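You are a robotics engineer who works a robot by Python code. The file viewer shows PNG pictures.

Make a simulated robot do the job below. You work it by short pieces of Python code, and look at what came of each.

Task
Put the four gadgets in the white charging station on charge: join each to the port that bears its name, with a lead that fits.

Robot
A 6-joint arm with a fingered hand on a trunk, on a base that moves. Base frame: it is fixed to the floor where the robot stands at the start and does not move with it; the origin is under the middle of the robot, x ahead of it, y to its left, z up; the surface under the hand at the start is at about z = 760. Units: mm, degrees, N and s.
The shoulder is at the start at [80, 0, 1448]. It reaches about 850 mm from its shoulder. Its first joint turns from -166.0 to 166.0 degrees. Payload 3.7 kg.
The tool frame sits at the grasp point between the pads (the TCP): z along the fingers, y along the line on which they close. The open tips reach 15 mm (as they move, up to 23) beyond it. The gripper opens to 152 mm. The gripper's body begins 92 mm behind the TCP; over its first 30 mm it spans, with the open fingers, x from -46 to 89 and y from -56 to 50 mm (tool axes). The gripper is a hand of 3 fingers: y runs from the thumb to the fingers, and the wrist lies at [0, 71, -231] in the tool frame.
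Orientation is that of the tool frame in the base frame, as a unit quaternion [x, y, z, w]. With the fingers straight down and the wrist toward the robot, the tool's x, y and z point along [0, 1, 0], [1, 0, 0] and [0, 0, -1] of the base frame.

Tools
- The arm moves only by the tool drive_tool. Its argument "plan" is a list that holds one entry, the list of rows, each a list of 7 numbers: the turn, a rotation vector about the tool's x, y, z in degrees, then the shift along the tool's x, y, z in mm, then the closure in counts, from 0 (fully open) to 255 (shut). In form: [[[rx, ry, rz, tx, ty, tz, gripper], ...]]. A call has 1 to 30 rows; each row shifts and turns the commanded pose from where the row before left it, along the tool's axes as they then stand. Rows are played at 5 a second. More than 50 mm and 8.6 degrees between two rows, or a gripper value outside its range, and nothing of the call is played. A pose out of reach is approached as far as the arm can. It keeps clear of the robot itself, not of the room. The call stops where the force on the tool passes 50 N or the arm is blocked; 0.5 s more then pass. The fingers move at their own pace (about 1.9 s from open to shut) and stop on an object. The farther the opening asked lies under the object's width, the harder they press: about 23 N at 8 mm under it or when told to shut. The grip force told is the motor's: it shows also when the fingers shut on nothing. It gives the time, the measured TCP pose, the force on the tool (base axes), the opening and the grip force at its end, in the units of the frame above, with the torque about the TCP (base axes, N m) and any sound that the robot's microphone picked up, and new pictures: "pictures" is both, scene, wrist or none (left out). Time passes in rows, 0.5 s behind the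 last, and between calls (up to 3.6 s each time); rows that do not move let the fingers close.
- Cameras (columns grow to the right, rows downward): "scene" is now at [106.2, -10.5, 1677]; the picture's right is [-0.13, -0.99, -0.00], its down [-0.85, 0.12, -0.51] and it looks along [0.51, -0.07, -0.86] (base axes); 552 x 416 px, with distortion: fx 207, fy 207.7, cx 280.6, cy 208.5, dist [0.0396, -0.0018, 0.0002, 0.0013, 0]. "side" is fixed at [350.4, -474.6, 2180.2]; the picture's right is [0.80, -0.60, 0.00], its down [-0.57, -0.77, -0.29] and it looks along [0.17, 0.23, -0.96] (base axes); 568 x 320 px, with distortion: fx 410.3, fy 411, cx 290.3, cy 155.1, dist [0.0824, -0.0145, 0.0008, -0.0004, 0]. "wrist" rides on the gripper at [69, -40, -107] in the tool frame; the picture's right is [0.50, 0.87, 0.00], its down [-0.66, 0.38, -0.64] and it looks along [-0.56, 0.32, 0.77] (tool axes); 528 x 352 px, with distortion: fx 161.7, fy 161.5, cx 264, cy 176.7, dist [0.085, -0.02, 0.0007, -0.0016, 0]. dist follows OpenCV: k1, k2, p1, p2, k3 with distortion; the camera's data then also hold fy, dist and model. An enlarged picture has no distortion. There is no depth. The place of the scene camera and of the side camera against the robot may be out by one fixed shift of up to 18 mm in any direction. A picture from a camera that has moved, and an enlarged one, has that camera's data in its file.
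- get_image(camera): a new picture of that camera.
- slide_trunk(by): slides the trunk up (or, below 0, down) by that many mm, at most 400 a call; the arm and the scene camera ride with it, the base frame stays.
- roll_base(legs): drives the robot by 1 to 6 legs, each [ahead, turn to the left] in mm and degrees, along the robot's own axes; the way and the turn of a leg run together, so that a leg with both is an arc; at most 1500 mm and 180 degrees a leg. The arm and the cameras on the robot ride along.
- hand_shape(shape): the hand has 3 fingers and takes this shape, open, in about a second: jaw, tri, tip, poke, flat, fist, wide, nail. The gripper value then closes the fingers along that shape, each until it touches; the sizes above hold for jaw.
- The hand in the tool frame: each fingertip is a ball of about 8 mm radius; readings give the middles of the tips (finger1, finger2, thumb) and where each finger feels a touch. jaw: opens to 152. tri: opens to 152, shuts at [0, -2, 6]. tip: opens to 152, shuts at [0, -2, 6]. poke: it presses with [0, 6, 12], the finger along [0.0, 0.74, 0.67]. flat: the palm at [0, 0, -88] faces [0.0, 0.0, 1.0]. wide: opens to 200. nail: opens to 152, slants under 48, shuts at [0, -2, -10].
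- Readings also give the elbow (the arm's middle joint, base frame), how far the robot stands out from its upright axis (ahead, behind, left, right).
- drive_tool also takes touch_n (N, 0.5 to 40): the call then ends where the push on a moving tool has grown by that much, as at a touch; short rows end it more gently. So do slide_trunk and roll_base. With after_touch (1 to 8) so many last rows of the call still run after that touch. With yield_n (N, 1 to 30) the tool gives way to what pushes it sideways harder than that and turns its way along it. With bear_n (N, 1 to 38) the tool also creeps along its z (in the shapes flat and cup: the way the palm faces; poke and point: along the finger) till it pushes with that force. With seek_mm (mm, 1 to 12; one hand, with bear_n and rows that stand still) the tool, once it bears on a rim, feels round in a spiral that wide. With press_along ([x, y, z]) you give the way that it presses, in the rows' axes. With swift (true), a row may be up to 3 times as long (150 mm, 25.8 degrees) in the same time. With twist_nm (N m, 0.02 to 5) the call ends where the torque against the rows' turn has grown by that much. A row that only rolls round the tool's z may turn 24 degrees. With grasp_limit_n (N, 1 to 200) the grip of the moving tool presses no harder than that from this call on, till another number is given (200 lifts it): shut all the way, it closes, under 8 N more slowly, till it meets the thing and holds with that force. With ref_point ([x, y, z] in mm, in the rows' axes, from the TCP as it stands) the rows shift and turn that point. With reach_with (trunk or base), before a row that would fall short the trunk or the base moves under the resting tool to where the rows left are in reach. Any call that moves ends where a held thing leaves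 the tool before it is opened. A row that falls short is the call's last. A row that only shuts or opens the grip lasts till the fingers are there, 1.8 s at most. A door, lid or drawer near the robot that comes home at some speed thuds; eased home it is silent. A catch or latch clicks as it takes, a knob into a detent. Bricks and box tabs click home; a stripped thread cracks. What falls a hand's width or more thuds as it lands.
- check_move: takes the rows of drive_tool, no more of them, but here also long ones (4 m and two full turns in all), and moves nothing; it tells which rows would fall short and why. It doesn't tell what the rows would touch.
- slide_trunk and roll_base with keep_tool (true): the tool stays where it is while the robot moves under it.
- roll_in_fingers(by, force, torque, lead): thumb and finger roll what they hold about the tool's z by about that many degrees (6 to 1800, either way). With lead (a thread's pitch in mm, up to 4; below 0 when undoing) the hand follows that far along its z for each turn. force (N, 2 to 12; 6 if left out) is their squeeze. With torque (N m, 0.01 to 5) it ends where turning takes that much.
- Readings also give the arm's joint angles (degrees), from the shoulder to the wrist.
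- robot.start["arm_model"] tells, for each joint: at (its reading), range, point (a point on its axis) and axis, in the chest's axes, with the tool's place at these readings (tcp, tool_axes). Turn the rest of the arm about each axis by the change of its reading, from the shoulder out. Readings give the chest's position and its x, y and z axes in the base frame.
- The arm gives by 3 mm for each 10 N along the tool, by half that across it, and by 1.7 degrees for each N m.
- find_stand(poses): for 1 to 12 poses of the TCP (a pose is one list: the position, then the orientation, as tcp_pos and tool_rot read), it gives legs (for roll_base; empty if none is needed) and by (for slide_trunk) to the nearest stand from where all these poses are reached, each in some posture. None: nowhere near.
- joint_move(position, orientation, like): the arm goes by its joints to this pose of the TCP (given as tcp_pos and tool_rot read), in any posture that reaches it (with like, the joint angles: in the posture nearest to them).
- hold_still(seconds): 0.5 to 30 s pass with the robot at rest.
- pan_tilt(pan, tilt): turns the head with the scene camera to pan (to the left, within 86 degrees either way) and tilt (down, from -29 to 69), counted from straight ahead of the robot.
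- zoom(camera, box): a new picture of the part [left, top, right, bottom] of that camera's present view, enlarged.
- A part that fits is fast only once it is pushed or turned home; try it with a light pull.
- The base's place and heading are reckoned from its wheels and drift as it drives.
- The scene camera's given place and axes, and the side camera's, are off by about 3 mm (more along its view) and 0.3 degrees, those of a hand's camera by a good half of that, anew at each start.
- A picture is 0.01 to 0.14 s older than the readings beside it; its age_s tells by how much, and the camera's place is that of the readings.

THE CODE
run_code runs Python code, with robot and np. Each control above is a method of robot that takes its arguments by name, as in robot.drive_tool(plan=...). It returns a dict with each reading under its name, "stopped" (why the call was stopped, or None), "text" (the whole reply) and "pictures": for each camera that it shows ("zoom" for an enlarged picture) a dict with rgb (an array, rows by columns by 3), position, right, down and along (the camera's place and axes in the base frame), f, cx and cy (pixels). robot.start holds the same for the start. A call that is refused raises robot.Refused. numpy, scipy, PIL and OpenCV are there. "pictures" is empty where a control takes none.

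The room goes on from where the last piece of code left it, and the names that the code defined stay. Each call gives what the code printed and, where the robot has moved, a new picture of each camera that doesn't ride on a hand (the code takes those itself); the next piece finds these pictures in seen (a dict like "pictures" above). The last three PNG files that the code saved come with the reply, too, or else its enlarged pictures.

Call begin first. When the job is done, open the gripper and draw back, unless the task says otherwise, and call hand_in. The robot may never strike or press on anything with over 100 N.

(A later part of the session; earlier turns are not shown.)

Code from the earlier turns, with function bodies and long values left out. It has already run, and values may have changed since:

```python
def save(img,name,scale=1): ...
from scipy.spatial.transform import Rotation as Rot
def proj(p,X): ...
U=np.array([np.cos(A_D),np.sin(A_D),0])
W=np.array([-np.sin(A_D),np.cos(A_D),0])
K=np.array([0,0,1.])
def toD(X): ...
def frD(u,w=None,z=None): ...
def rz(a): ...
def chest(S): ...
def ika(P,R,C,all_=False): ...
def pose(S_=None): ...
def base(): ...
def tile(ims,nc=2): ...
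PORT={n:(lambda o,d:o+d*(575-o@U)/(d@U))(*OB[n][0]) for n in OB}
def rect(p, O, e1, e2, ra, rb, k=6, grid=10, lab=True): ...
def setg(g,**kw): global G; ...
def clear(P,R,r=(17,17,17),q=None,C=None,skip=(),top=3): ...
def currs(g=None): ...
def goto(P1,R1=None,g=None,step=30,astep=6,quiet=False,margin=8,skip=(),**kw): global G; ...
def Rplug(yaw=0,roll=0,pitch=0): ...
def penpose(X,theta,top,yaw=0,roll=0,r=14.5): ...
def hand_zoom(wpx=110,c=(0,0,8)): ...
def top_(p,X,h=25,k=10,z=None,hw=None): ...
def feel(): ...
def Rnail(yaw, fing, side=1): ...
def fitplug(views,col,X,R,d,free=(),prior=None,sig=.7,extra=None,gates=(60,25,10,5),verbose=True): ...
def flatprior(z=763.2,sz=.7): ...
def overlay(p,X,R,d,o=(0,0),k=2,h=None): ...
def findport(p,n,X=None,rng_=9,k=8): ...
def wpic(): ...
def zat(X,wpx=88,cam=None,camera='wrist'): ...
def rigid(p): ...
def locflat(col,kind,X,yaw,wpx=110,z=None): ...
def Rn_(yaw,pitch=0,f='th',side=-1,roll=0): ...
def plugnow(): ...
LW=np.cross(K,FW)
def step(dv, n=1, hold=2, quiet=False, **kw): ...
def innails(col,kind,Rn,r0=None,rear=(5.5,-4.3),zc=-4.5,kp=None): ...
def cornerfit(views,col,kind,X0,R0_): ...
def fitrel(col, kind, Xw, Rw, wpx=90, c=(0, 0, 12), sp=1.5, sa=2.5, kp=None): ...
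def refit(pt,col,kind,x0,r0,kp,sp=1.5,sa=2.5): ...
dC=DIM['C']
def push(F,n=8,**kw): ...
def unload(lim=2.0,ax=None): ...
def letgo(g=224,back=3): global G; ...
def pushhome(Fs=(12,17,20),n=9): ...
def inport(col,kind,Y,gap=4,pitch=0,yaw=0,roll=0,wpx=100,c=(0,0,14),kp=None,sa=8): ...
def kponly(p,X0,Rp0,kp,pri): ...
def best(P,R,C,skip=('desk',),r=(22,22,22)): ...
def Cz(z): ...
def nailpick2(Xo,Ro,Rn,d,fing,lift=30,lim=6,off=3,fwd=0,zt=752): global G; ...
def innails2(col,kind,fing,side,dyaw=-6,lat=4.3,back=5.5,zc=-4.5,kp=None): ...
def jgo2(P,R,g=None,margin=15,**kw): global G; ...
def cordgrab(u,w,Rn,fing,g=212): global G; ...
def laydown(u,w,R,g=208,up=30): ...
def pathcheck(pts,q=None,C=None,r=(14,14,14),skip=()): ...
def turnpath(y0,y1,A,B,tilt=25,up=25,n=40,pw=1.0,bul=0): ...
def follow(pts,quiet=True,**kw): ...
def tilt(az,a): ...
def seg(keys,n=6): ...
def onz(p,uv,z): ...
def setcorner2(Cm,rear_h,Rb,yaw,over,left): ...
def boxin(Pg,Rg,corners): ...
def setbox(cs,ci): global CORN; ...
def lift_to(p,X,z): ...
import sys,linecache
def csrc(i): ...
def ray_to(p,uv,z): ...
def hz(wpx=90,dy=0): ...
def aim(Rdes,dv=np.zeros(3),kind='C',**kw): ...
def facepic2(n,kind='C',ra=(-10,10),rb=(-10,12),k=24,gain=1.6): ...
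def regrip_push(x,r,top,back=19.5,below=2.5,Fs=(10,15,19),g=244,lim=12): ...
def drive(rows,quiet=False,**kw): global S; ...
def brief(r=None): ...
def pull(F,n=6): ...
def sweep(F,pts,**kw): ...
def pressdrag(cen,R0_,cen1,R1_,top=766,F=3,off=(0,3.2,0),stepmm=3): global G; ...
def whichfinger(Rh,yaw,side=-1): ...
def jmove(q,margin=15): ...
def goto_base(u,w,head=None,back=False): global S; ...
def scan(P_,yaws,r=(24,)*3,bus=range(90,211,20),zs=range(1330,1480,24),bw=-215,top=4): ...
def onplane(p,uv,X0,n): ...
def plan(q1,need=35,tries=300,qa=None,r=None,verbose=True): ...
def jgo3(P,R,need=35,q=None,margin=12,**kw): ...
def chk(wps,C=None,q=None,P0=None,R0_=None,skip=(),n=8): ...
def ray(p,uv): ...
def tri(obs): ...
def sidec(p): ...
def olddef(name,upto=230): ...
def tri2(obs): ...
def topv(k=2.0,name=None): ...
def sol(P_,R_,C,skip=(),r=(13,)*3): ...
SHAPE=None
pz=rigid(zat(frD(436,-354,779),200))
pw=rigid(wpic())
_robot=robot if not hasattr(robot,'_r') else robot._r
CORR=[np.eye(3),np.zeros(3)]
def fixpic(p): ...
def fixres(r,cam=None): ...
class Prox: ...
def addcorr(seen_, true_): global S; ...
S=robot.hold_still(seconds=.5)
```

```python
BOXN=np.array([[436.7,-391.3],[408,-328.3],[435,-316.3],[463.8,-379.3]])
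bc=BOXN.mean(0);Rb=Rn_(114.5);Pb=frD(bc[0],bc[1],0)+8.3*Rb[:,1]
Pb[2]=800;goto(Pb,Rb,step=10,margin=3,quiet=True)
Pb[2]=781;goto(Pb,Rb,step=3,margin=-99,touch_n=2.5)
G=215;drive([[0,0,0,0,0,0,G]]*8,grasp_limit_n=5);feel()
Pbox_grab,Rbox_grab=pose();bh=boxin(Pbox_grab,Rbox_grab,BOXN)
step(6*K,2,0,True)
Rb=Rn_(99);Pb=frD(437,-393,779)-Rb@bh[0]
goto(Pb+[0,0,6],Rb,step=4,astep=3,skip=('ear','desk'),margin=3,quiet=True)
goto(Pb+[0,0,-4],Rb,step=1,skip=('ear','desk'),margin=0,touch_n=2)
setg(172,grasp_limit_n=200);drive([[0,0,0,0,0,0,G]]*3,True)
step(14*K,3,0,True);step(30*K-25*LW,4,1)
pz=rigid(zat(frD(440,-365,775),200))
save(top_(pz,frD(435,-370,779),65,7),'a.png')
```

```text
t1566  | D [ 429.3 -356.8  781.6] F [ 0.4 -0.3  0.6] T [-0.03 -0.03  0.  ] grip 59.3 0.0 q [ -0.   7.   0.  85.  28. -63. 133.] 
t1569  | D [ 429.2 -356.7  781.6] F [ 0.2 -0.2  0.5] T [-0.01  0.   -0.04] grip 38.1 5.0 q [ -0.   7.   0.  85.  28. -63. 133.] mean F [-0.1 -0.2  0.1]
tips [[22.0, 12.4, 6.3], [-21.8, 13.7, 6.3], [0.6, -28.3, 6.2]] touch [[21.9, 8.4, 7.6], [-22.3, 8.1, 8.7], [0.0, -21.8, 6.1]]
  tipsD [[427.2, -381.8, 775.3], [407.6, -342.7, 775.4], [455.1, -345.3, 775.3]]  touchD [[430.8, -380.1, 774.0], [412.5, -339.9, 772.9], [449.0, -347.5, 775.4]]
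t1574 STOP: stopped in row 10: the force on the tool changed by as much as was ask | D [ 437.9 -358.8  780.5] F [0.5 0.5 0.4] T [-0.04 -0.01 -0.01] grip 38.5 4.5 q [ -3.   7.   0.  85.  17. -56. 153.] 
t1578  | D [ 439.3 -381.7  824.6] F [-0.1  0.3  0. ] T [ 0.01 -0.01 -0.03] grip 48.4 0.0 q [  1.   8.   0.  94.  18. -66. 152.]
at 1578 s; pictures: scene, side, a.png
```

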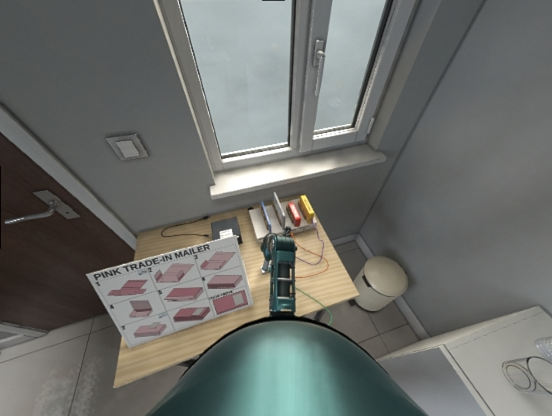

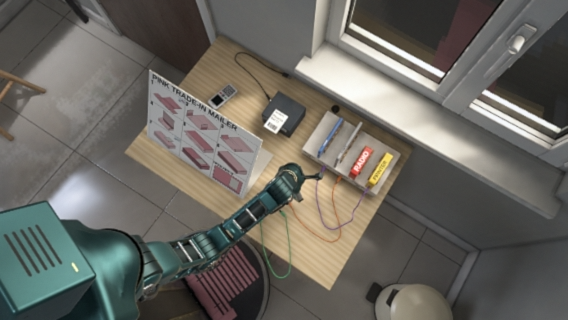

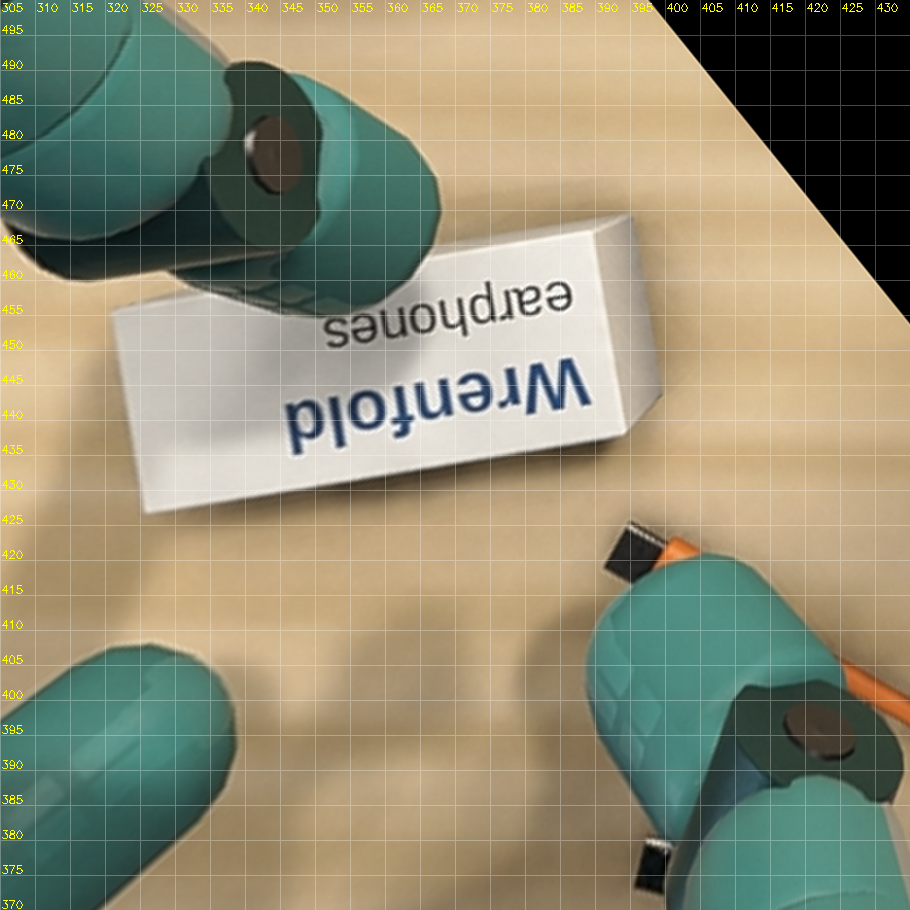

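```python
setbox([[438,-394.3],[426.7,-325.7],[455.5,-321],[467,-389.7]],0)
goto(frD(390,-470,880),Rn_(120),step=25,quiet=True)
print(clear(*pose(),(84,84,84)))
S=robot.hand_shape(shape='nail');G=0;setg(208,grasp_limit_n=200)
goto(frD(348,-412,797),Rn_(129),step=15,quiet=True)
pz=rigid(zat(frD(348,-402,763),110))
Xo,Ro,d_,off=fitplug([pz],'green',frD(349,-401,763),Rplug(75),dC,free=('Lb','Wb'),prior=flatprior(763.1,.3),sig=.01)
save(overlay(pz,Xo,Ro,d_,off[0],2,300),'a.png');save(wpic()['rgb'],'b.png',2)
```

```text
[(95.8, 'ear', 'th'), (97.1, 'phone', 'th'), (103.5, 'reader', 'th')]
fit D [ 362.9 -399.   763.1] ypr [69.4  0.   0. ] n [151] cost 18.0 sd [0.23 0.37 0.3  0.5  0.7  0.71] {'Lb': np.float64(26.08), 'Wb': np.float64(9.63)} off mm [[0.0, 0.0]]
at 1586 s; pictures: scene, side, a.png, b.png
```

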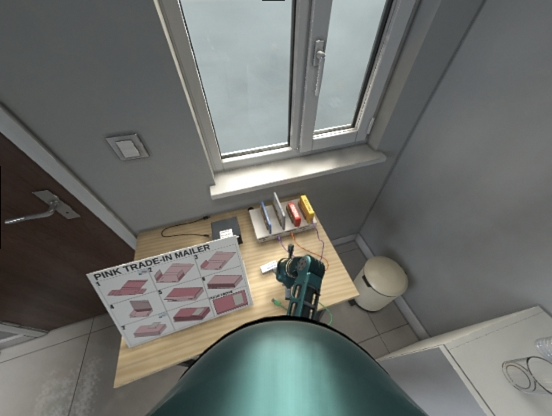

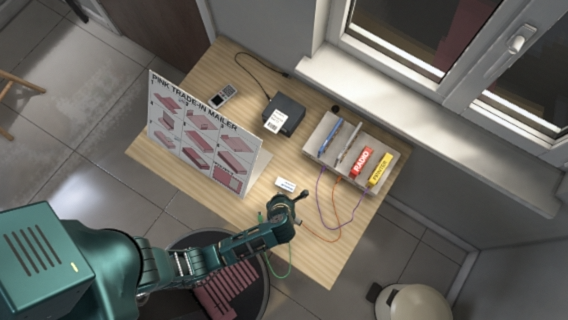

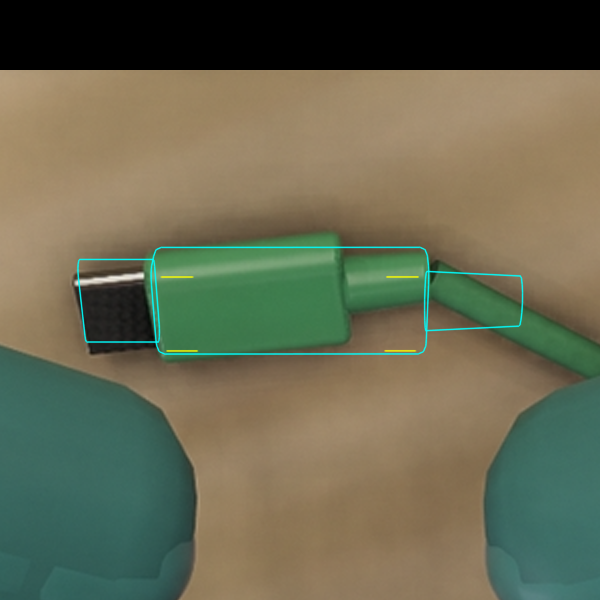

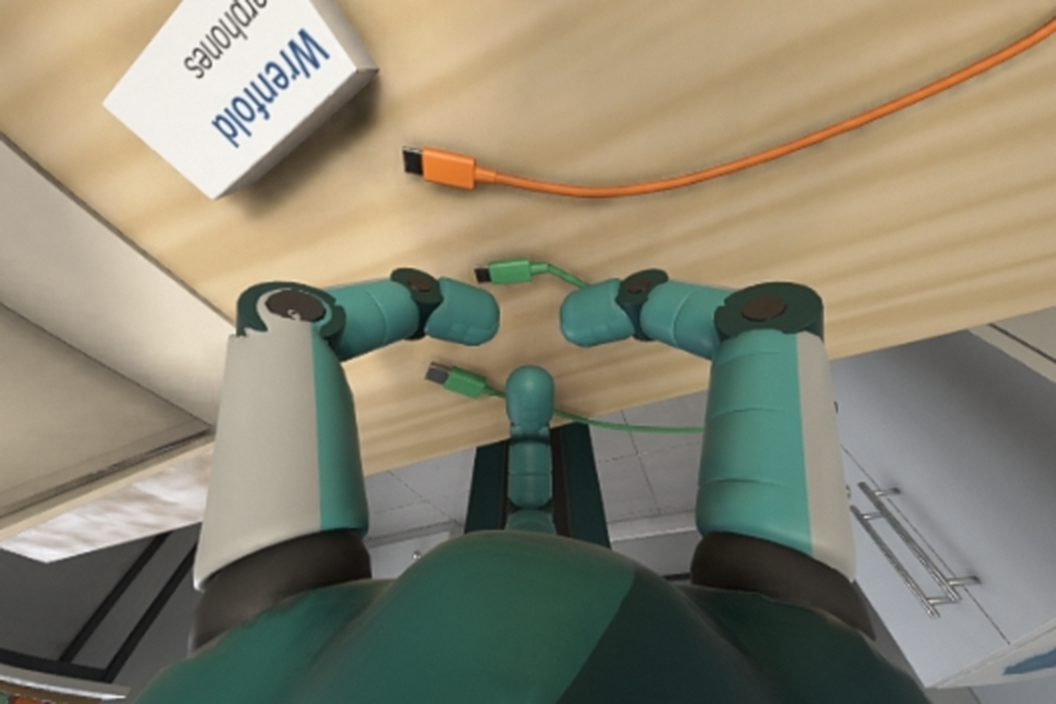

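```python
print(type(robot),CORR)
raw=_robot.get_image(camera='wrist');print([k for k in raw]);print(toD(raw['pictures']['wrist']['position']),toD(wpic()['position']),toD(rigid(wpic())['position']))
r_=_robot.hold_still(seconds=.5);print(toD(r_['tcp_pos']),toD(pose()[0]),r_['robot x, y, heading'])
goto(frD(400,-560,900),Rn_(125),step=25,quiet=True)
topv(2,'a.png')
pw=rigid(wpic());save(rect(pw,frD(0,0,763),-W,U,(270,700),(190,600),2,20),'b.png')
```

```text
<class '__main__.Robot'> [array([[ 1.  ,  0.01,  0.  ],
       [-0.01,  1.  ,  0.  ],
       [ 0.  ,  0.  ,  1.  ]]), array([-8.28, -2.14,  0.  ])]
['stopped', 'text', 'taken', 'pictures']
[ 422.4  -442.85  904.2 ] [ 421.18 -441.4   904.53] [ 421.1  -439.1   903.33]
[ 347.89 -413.37  796.1 ] [ 347.8  -413.34  795.9 ] [58.8, -266.2, 4.5]
at 1588 s; pictures: scene, side, a.png, b.png
```

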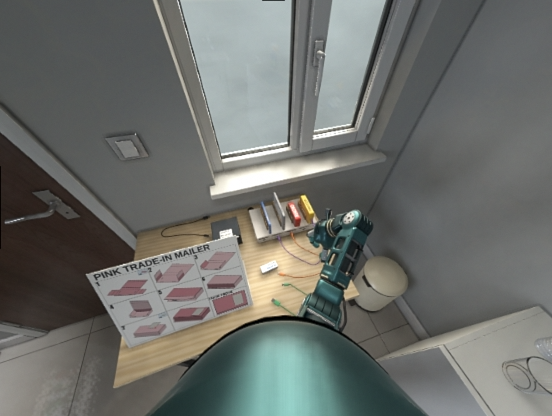

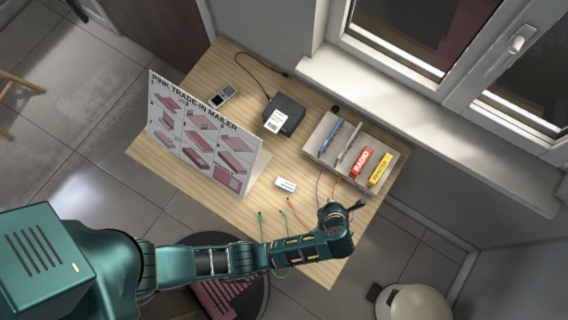

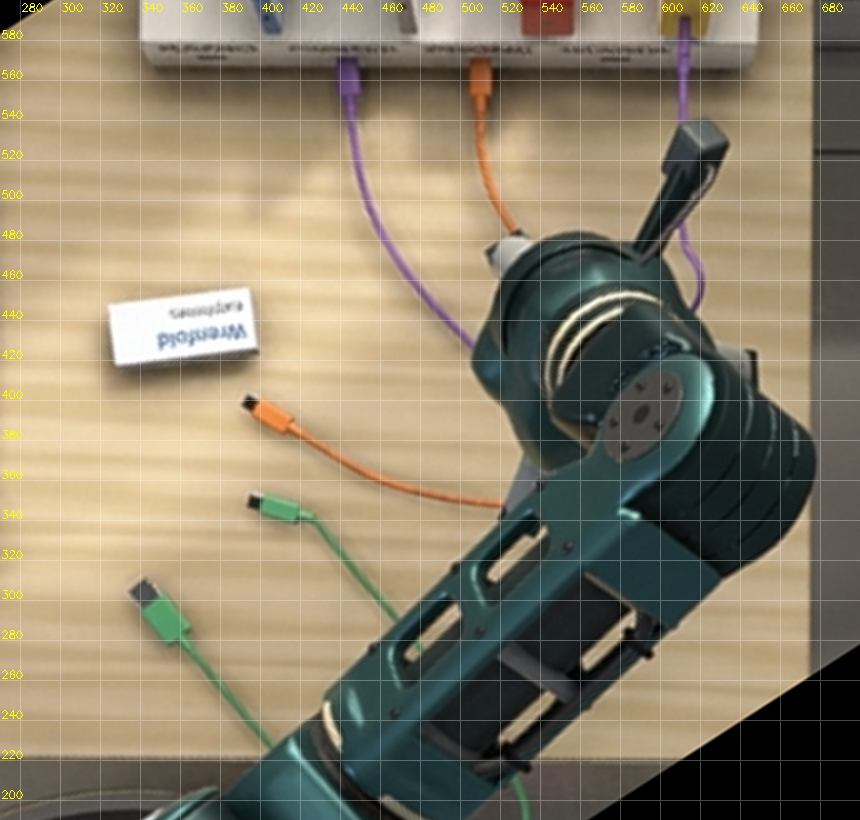

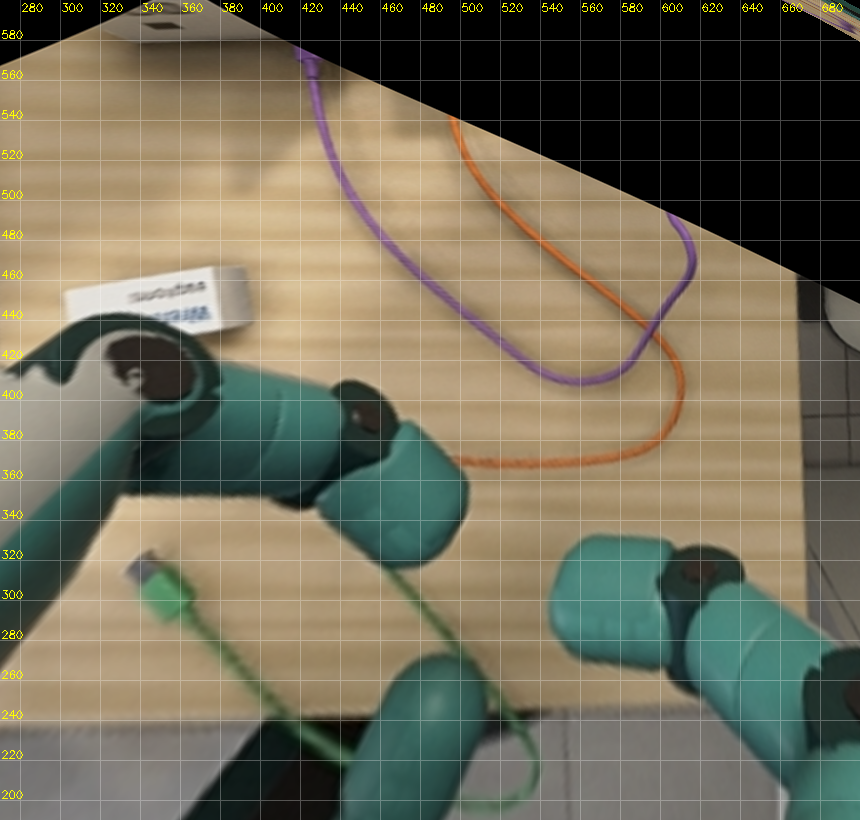

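```python
import types
_fix0=fixres
def fixres(r,cam=None):
    r=_fix0(r,cam);r['_fixed']=True;return r
class Prox:
    def __getattr__(s,n):
        a=getattr(globals()['robot'],n)
        if not callable(a) or n=='Refused': return a
        def f(**kw):
            r=a(**kw);return fixres(r,kw.get('camera')) if isinstance(r,dict) else r
        return f
rob=Prox();done=[]
for n,f in list(globals().items()):
    if isinstance(f,types.FunctionType) and f.__globals__ is globals() and 'robot' in f.__code__.co_names and f.__code__.co_filename.startswith(('code','<')):
        f.__code__=f.__code__.replace(co_names=tuple('rob' if x=='robot' else x for x in f.__code__.co_names));done.append(n)
print(done)
def _S(r=None):
    global S
    if r is None:
        if not S.get('_fixed'): S=fixres(S)
        return S
    return r if r.get('_fixed') else fixres(r)
def pose(S_=None):
    S_=_S(S_);return np.array(S_['tcp_pos'],float),Rot.from_quat(S_['tool_rot']).as_matrix()
def chest(S_):
    S_=_S(S_);return np.array(S_['chest position']),np.array(S_['chest axes']).T
def brief(r=None):
    r=_S(r);P,R=pose(r);st=r['stopped']
    print('t%.0f'%r['clock'],('STOP: '+st[:70]) if st else '','| D',toD(P).round(1),'F',toD(r['wrist_force']).round(1),'T',toD(r['wrist_torque']).round(2),'grip',r['grip_width'],r['grip_force'],'q',np.round(r['joint angles']),('mean F '+str(toD(r['mean force']).round(1))) if 'mean force' in r else '')
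    extra={k:v for k,v in r.items() if k not in rob.start and k not in ('_fixed','touch','mean force','stops so far',"joints allow a turn about the tool's z of") and not k.startswith('stopped in')}
    if extra: print('   ',extra)
S=rob.hold_still(seconds=.5);brief()
pw=rigid(wpic());save(pw['rgb'],'b.png',2)
```

```text
['Z', 'brief', 'drive', 'wpic', 'wz', 'zat', 'portviews', 'sidecmp', 'hz', 'goto_base']
t1589  | D [ 386.  -564.9  901.1] F [0.  0.1 0.1] T [ 0.03  0.01 -0.01] grip 28.5 0.0 q [ 30.  24.   0.  85.  40. -99. 110.] mean F [ 0.1 -0.1  0.3]
at 1589 s; pictures: scene, side, b.png
```

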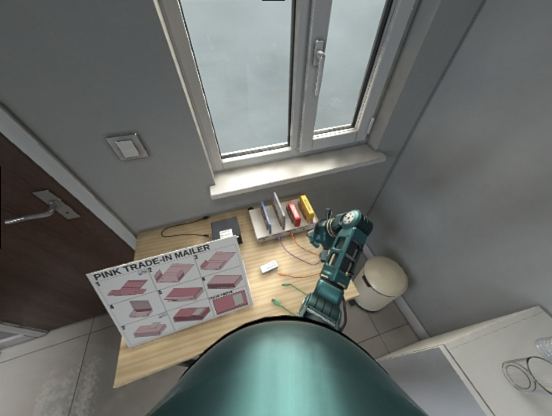

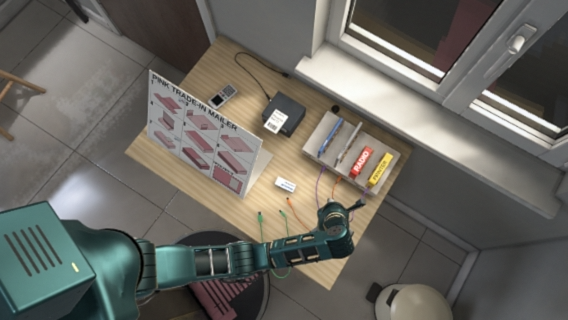

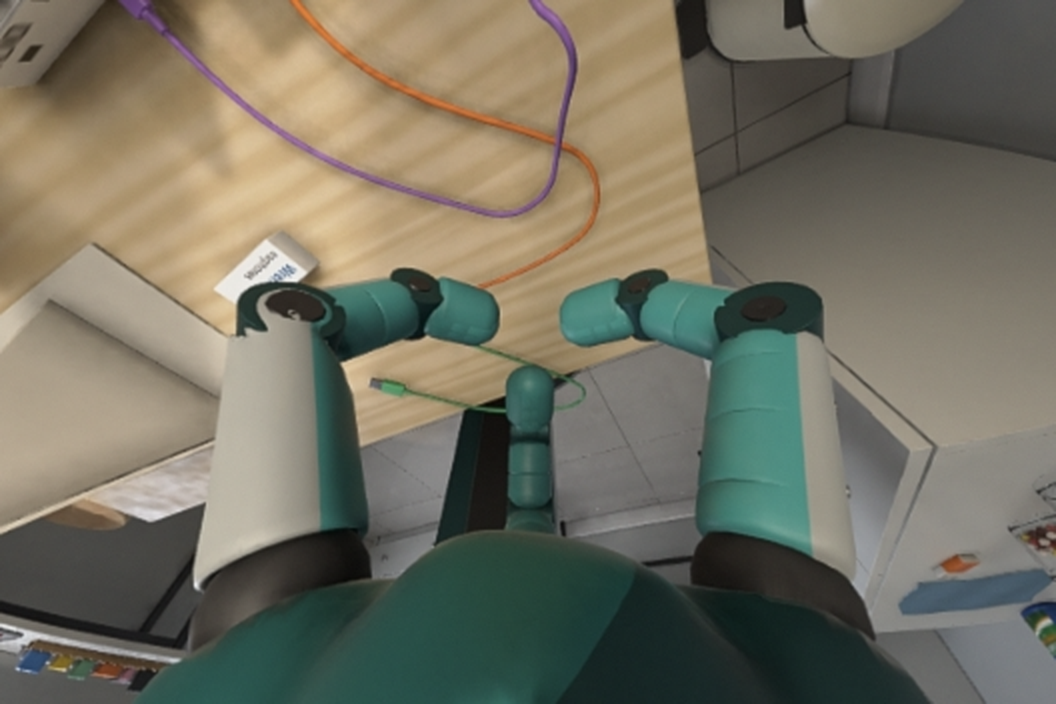

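```python
def survey(poses,names=('sRADIO','sREADER','gRADIO','gREADER','gPHONE')):
    obs={n:[] for n in names};ims=[]
    for P_,R_ in poses:
        goto(P_,R_,step=25,astep=6,quiet=True);S_=rob.hold_still(seconds=.5);cam=wpic();ims.append(cam['rgb'])
        for n in names:
            uv=proj(cam,PORT[n])
            if not(25<uv[0]<503 and 20<uv[1]<330): continue
            p=zat(PORT[n],60,cam=cam);uv,sc,Y=findport(p,n,rng_=12)
            if sc>.7: obs[n].append((p,uv))
            print(n,'%.2f'%sc,toD(Y-PORT[n]).round(1),end=' | ')
        print()
    out={}
    for n in names:
        if len(obs[n])>=2:
            X,res=tri2(obs[n]);out[n]=X;print(n,toD(X).round(1),'diff',toD(X-PORT[n]).round(1),res)
    return out,ims
jgo3(*penpose(frD(420,-560,900),58,'th',0,r=22),q=[36,-10,0,80,110,-55,60])
vs=[penpose(frD(450,-560,850),62,'th',-5,r=22),penpose(frD(450,-440,870),62,'th',5,r=22),penpose(frD(470,-390,850),62,'th',10,r=22)]
chk(vs)
```

```text
plan (108.2, 'reader', 'th') [] need 35 tries 0
t1593  | D [ 422.3 -561.   912.6] F [ 0.4  0.  -0.8] T [ 0.02 -0.02  0.02] grip 28.5 0.0 q [ 42.   4.   0.  81. 102. -60.  80.] 
[ 450. -560.  863.] [ 36   8   0  60 121 -58  54] m 43 jump 4 (80.3, 'desk', 'f1')
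[ 450. -440.  883.] [ 25  -5   0  80 118 -54  61] m 43 jump 3 (82.8, 'desk', 'f1')
[ 470. -390.  863.] [ 17  -3   0  73 123 -53  54] m 41 jump 1 (59.4, 'sign', 'f2')
at 1593 s; pictures: scene, side
```

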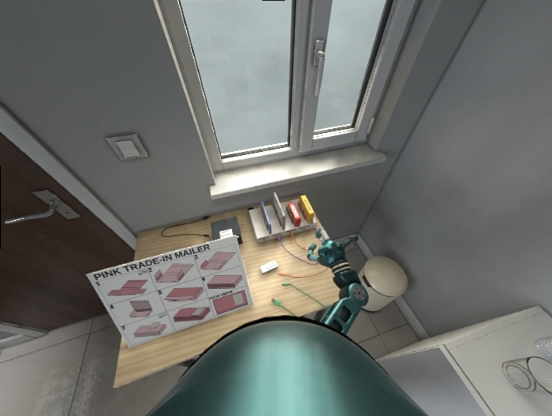

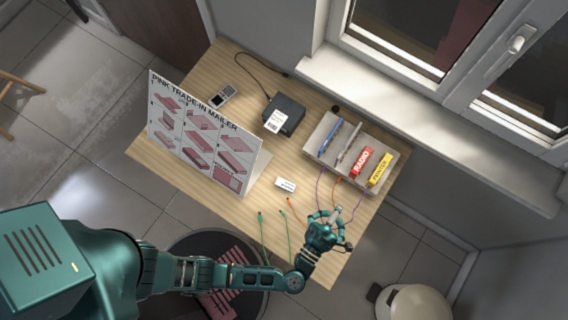

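```python
out,ims=survey(vs);save(tile(ims),'a.png',1.3)
```

```text
sRADIO 0.97 [-0.   0.4 -1.3] | sREADER 0.98 [ 0.   0.8 -0.9] | gRADIO 0.99 [ 0.   1.1 -1.1] | gREADER 0.47 [-0.  -0.2  4.1] | gPHONE 0.85 [-0.   0.4 -3.1] | 
sRADIO 0.98 [0.  0.3 0.9] | gREADER 0.88 [-0.   1.3  0.8] | gPHONE 0.88 [-0.   0.4 -1.1] | 
sRADIO 0.98 [-0.  -0.2  1.1] | gPHONE 0.88 [ 0.   0.1 -1.1] | 
sRADIO [ 567.4 -374.6  778.2] diff [ 1.7  1.5 -1.5] [1.0, 0.5, 0.7]
gPHONE [ 569.9 -407.8  837.9] diff [ 1.3  1.  -2.6] [1.0, 0.6, 0.7]
at 1598 s; pictures: scene, side, a.png
```

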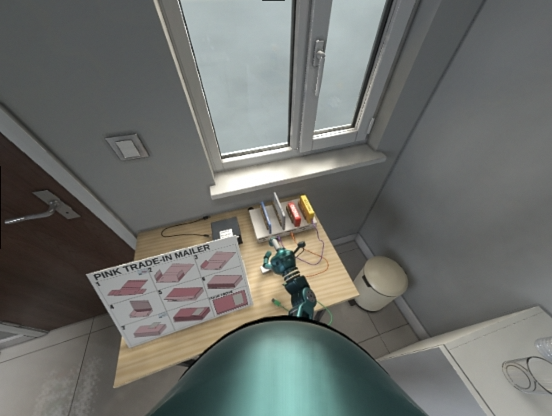

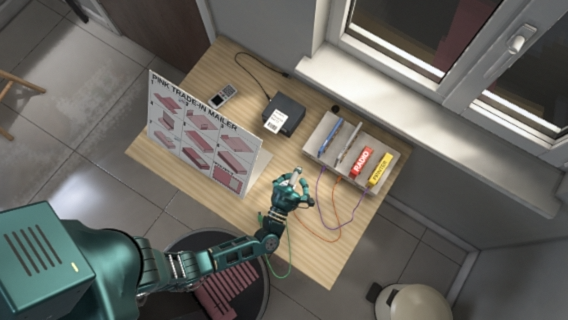

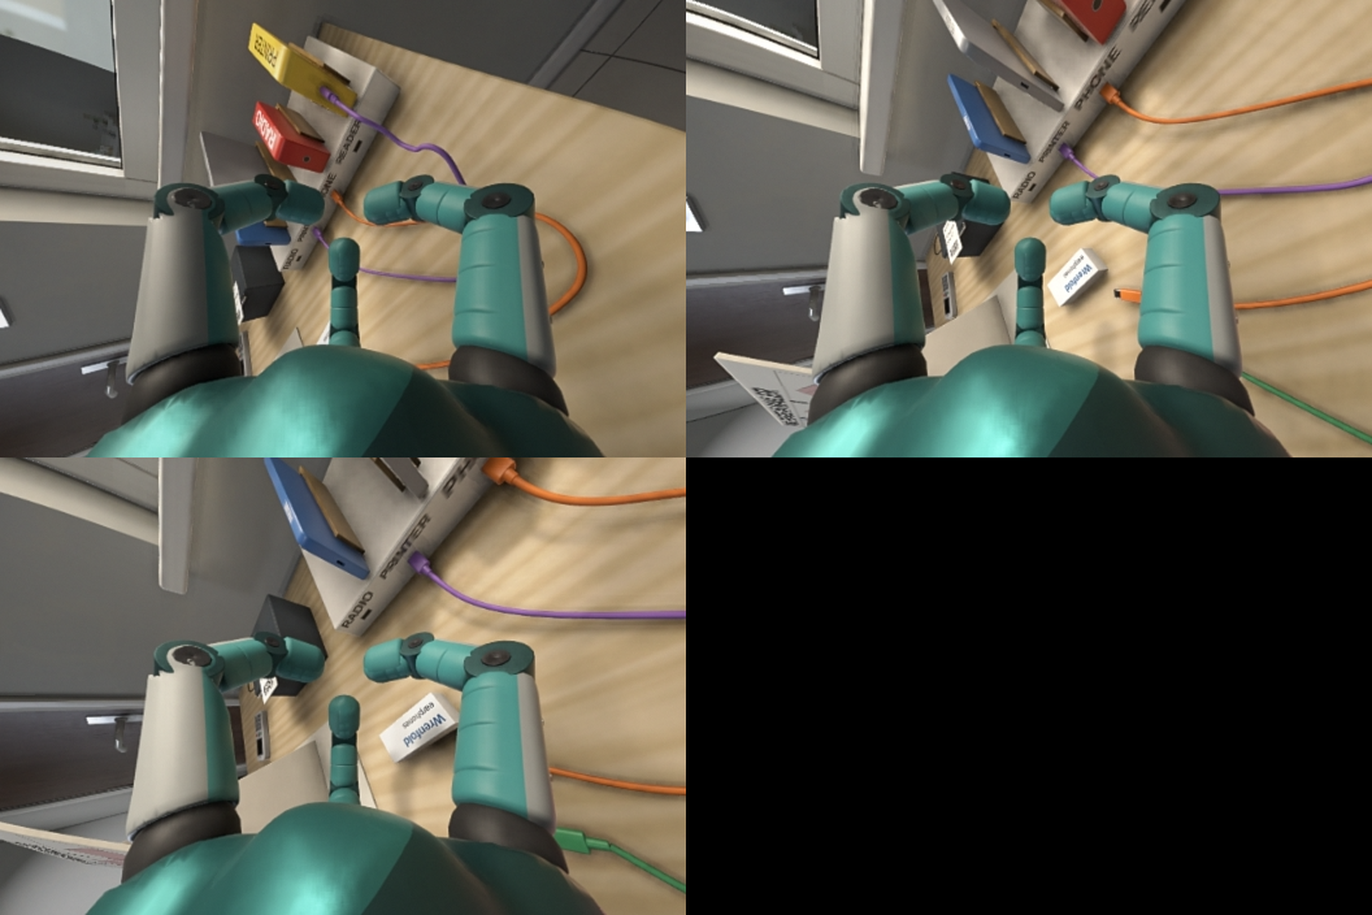

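```python
import inspect
names=[n for n,v in list(globals().items()) if callable(v) and getattr(v,'__module__',None) in (None,'__main__',globals().get('__name__')) and hasattr(v,'__code__')]
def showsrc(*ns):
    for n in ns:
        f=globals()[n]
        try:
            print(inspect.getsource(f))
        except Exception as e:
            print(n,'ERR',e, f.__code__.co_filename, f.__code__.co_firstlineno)
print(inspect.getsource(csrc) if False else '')
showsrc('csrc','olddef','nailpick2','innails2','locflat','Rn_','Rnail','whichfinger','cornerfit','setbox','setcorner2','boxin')
```

```text
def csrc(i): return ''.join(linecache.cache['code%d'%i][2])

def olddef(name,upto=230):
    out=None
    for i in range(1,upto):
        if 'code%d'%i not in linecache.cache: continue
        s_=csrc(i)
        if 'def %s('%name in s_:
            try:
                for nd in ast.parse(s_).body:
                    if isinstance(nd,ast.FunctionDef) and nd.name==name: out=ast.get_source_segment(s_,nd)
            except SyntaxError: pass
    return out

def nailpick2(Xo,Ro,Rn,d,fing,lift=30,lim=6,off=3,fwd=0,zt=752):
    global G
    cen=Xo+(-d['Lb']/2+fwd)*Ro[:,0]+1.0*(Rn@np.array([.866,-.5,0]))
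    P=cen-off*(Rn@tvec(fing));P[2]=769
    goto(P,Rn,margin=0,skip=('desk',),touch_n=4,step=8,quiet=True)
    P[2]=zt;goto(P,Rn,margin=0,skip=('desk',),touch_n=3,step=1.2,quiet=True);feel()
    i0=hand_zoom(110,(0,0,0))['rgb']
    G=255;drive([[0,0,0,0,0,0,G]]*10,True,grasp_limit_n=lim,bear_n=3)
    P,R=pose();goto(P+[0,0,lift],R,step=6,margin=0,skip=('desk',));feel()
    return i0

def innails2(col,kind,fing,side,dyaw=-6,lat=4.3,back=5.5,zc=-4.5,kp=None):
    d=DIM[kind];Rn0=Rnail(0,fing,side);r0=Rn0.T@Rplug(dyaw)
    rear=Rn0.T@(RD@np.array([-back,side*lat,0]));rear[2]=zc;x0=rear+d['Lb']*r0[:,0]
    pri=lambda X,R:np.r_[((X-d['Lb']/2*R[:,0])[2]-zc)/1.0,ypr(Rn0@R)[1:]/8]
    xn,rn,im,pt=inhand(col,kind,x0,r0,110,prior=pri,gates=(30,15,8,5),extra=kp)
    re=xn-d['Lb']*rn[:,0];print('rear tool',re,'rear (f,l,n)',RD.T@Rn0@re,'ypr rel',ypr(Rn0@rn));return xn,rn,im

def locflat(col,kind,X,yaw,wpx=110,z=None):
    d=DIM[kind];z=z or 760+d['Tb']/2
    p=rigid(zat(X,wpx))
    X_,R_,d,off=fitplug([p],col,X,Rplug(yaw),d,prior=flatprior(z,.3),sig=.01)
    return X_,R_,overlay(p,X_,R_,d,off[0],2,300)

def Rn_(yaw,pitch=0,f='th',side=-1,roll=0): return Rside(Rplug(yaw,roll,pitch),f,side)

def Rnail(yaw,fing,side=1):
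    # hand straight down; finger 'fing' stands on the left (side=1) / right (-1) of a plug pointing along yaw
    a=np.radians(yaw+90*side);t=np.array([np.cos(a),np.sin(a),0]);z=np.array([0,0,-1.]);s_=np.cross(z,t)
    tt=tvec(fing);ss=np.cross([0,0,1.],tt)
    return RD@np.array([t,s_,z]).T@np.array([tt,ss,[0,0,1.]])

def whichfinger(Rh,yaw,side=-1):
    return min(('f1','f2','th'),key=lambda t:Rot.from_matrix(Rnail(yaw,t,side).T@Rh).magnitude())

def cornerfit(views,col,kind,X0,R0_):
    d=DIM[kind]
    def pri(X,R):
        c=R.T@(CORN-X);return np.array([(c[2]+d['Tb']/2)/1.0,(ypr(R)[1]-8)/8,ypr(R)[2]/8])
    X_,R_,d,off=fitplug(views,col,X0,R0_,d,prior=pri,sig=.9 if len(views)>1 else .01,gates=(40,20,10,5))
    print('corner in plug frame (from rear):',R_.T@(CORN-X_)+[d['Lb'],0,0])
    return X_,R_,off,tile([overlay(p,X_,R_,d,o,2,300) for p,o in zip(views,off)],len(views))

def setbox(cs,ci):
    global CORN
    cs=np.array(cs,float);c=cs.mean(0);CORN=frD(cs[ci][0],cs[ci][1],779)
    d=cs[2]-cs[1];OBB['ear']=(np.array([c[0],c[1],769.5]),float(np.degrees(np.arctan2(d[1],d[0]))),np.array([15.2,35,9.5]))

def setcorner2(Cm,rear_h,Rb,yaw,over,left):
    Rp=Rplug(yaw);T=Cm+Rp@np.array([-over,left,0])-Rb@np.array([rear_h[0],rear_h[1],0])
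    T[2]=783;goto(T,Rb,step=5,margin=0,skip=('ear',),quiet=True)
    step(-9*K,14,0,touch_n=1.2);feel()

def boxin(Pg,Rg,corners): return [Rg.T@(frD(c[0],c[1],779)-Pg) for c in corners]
at 1598 s; pictures: none, as the robot has not moved
```

```python
idx=sorted(int(k[4:]) for k in linecache.cache if k.startswith('code') and k[4:].isdigit())
setbox([[425.4,-398.4],[414,-330],[443,-325],[454.5,-394]],0)
S=rob.hold_still(seconds=.5);brief();base()
topv(2.4,'a.png')
save(wpic()['rgb'],'b.png',2)
print(SHAPE,G,S['chest position'])
chk([(frD(400,-450,860),Rn_(110)),(frD(350,-412,800),Rn_(129))])
```

```text
t1598  | D [ 469.7 -389.6  862.5] F [-0.5 -0.3 -1.1] T [-0.   -0.03 -0.01] grip 28.5 0.1 q [ 17.  -3.   0.  73. 123. -53.  54.] mean F [-0.1 -0.1  0.2]
base D [ -49. -269.] head D -16.4 chest [ -51. -270. 1372.] out [553.0, 268.0, 304.0, 304.0]
None 208 [46.13590377772078, -270.460112189902, 1372.2]
[ 400. -450.  860.] [ 14  11   0  97  30 -81 132] m 34 jump 17 (61.0, 'sign', 'f2')
[ 350. -412.  800.] [ 15   3   0  94  38 -83 110] m 32 jump 3 (42.0, 'desk', 'f1')
at 1598 s; pictures: scene, side, a.png, b.png
```

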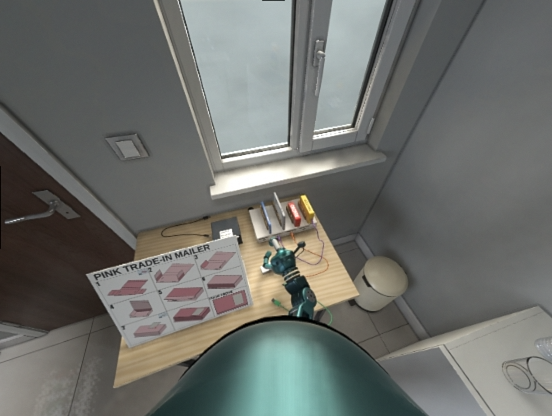

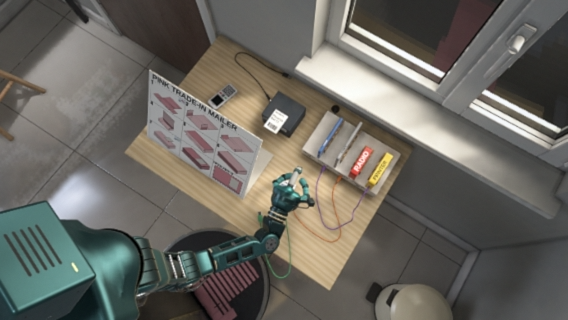

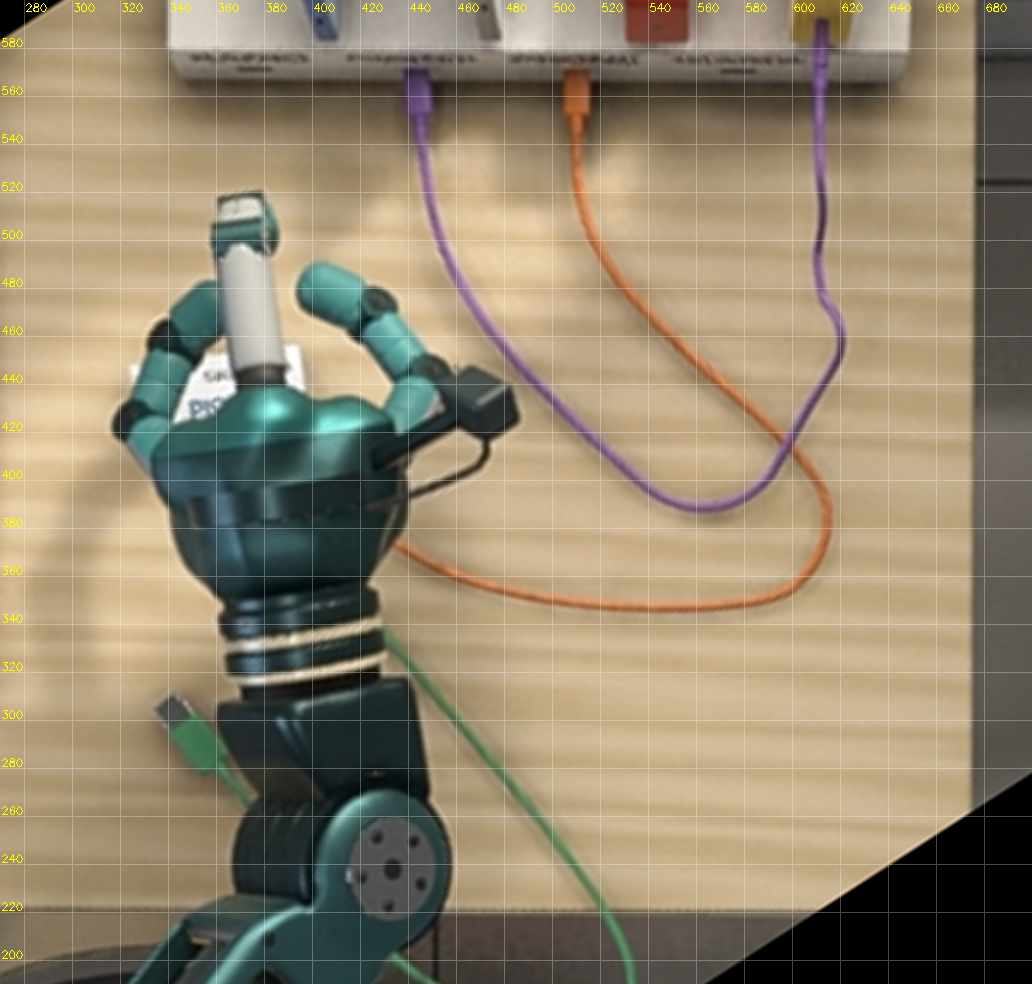

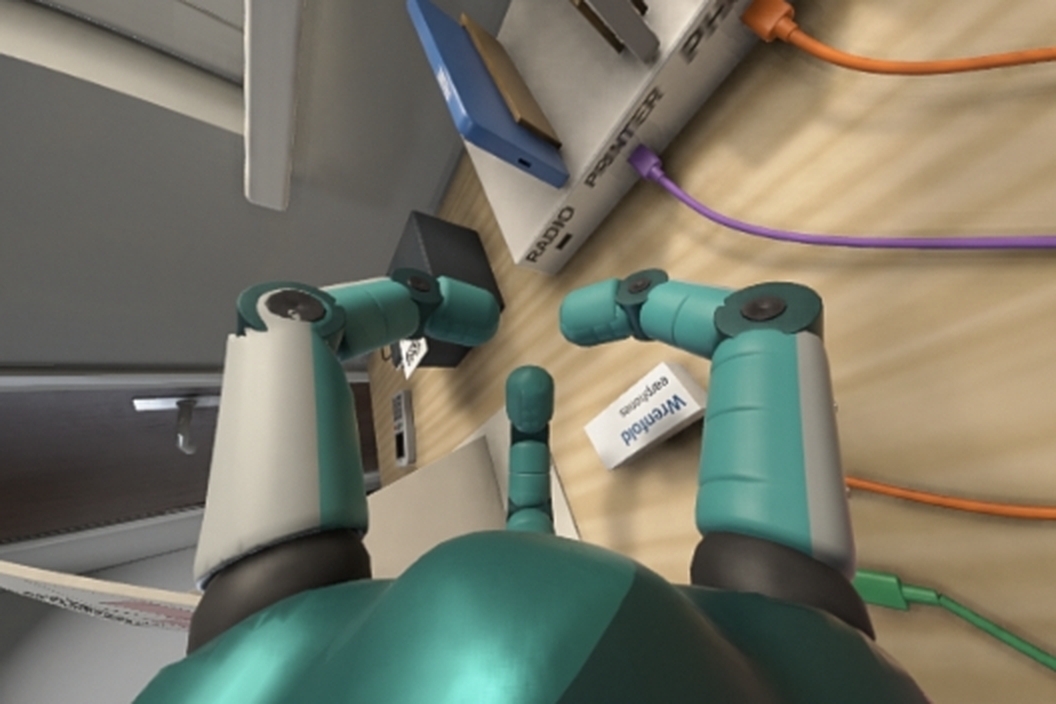

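```python
print([ (f,round(np.degrees(Rot.from_matrix(Rnail(69,f,1).T@Rn_(129)).magnitude()))) for f in ('f1','f2','th')])
goto(frD(400,-450,860),Rn_(110),step=25,quiet=True)
goto(frD(348,-410,800),Rn_(129),step=15)
pz=rigid(zat(frD(346,-410,763),110))
save(top_(pz,frD(345,-410,763),30,12),'c.png')
Xo,Ro,im=locflat('green','C',frD(350,-403,763),72)
save(im,'a.png');save(wpic()['rgb'],'b.png',2)
```

```text
[('f1', 120), ('f2', 0), ('th', 120)]
t1602  | D [ 347.9 -410.6  800.3] F [ 0.5  0.3 -0.6] T [0.   0.03 0.  ] grip 28.5 0.0 q [ 15.   2.   0.  95.  38. -84. 109.] 
fit D [ 348.4 -401.5  763. ] ypr [76.1  0.1 -0. ] n [149] cost 1.6 sd [0.22 0.19 0.3  0.5  0.7  0.7 ] {} off mm [[-0.0, -0.0]]
at 1602 s; pictures: scene, side, c.png, a.png, b.png
```

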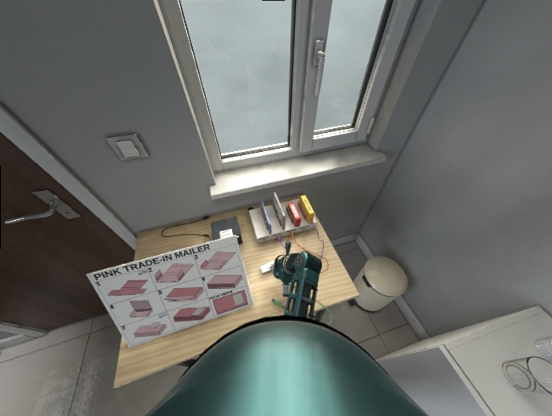

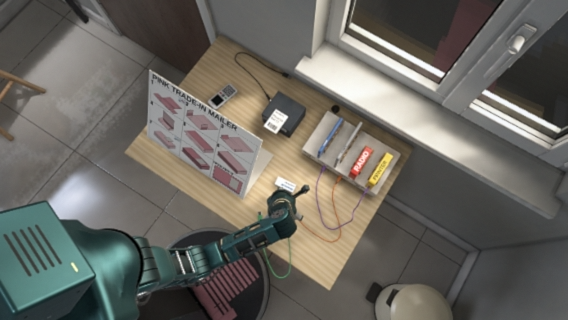

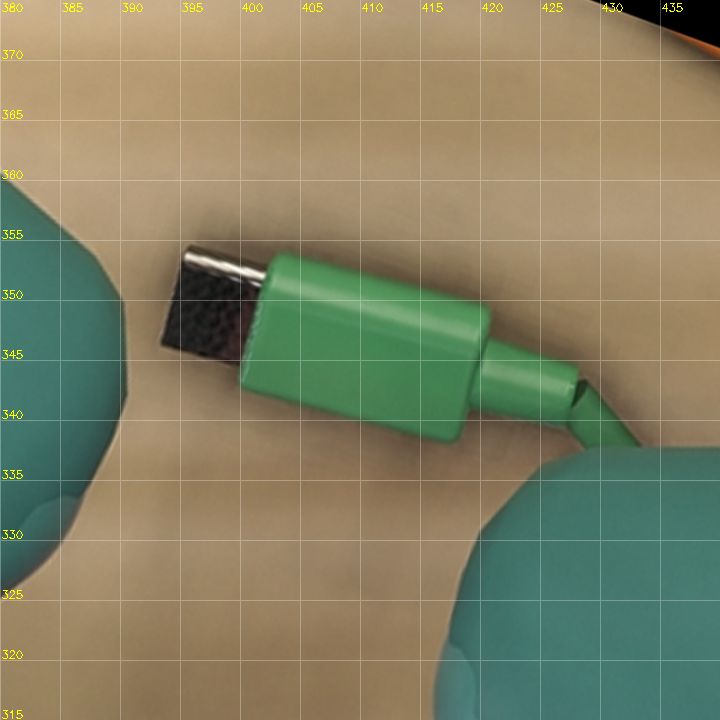

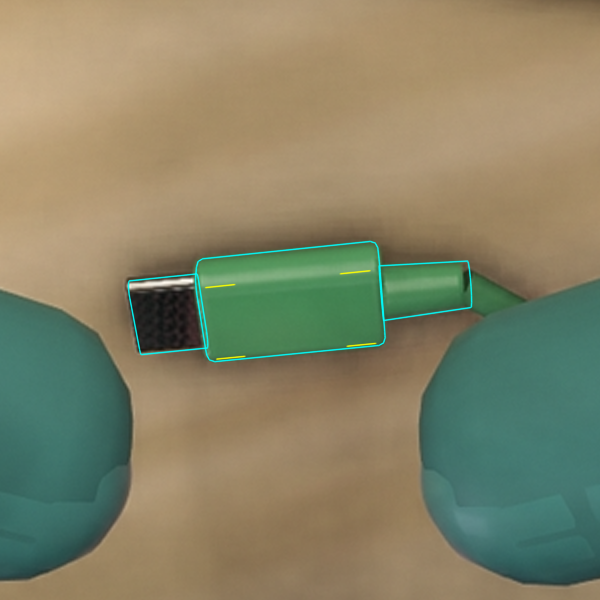

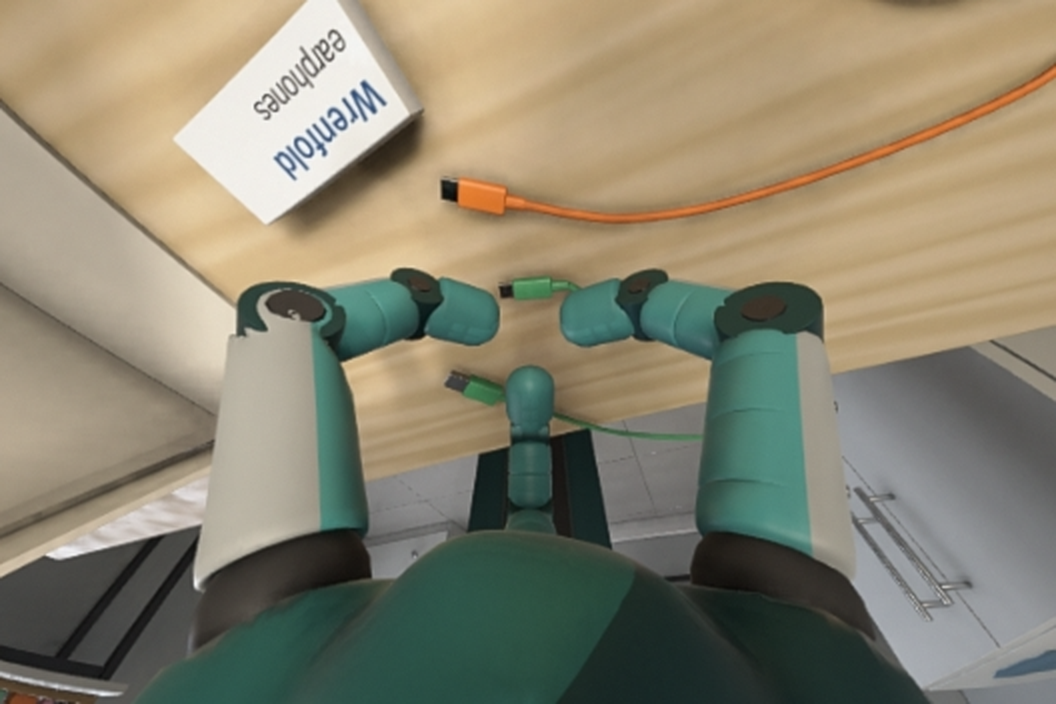

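```python
Rn=Rn_(132)
i0=nailpick2(Xo,Ro,Rn,dC,'f2',lift=32,fwd=-1.0)
xn,rn,im=innails2('green','C','f2',1,dyaw=6)
save(tile([i0,hand_zoom(110,(0,0,0))['rgb']]),'a.png');save(im,'b.png');save(wpic()['rgb'],'c.png',2)
```

```text
t1607 STOP: stopped in row 12: the force on the tool changed by as much as was ask | D [ 349.3 -412.9  758. ] F [ 0.1 -0.6  0.3] T [ 0.   -0.04  0.  ] grip 28.0 0.0 q [ 15.   4.   0.  84.  39. -78. 101.] 
tips [[19.8, 10.9, -9.4], [-20.0, 11.4, -10.0], [-0.3, -22.0, -10.0]] touch None
  tipsD [[354.5, -435.0, 767.3], [327.5, -405.7, 768.1], [365.5, -398.0, 768.0]]  touchD []
t1611  | D [ 348.5 -412.1  787.3] F [0.4 0.  0.1] T [-0.   -0.01  0.02] grip 11.5 4.5 q [ 15.   3.   0.  92.  38. -83. 106.] 
tips [[12.1, 7.2, -9.5], [-11.7, 6.5, -10.5], [0.4, -13.7, -10.1]] touch [[6.2, 6.2, -4.9], [-7.8, 3.3, -5.4], [-5.1, -8.6, -3.7]]
  tipsD [[351.3, -425.8, 796.9], [335.9, -407.7, 797.8], [359.0, -403.1, 797.3]]  touchD [[348.1, -420.8, 792.3], [340.9, -408.4, 792.7], [351.5, -402.5, 790.9]]
in hand: front [-12.62 -11.05  -4.35] f [-0.53 -0.85  0.01] l [-0.85  0.53  0.02]
rear tool [-2.75  4.71 -4.58] rear (f,l,n) [-2.71  4.74  4.58] ypr rel [ 2.07 -0.73 -0.87]
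at 1611 s; pictures: scene, side, a.png, b.png, c.png
```

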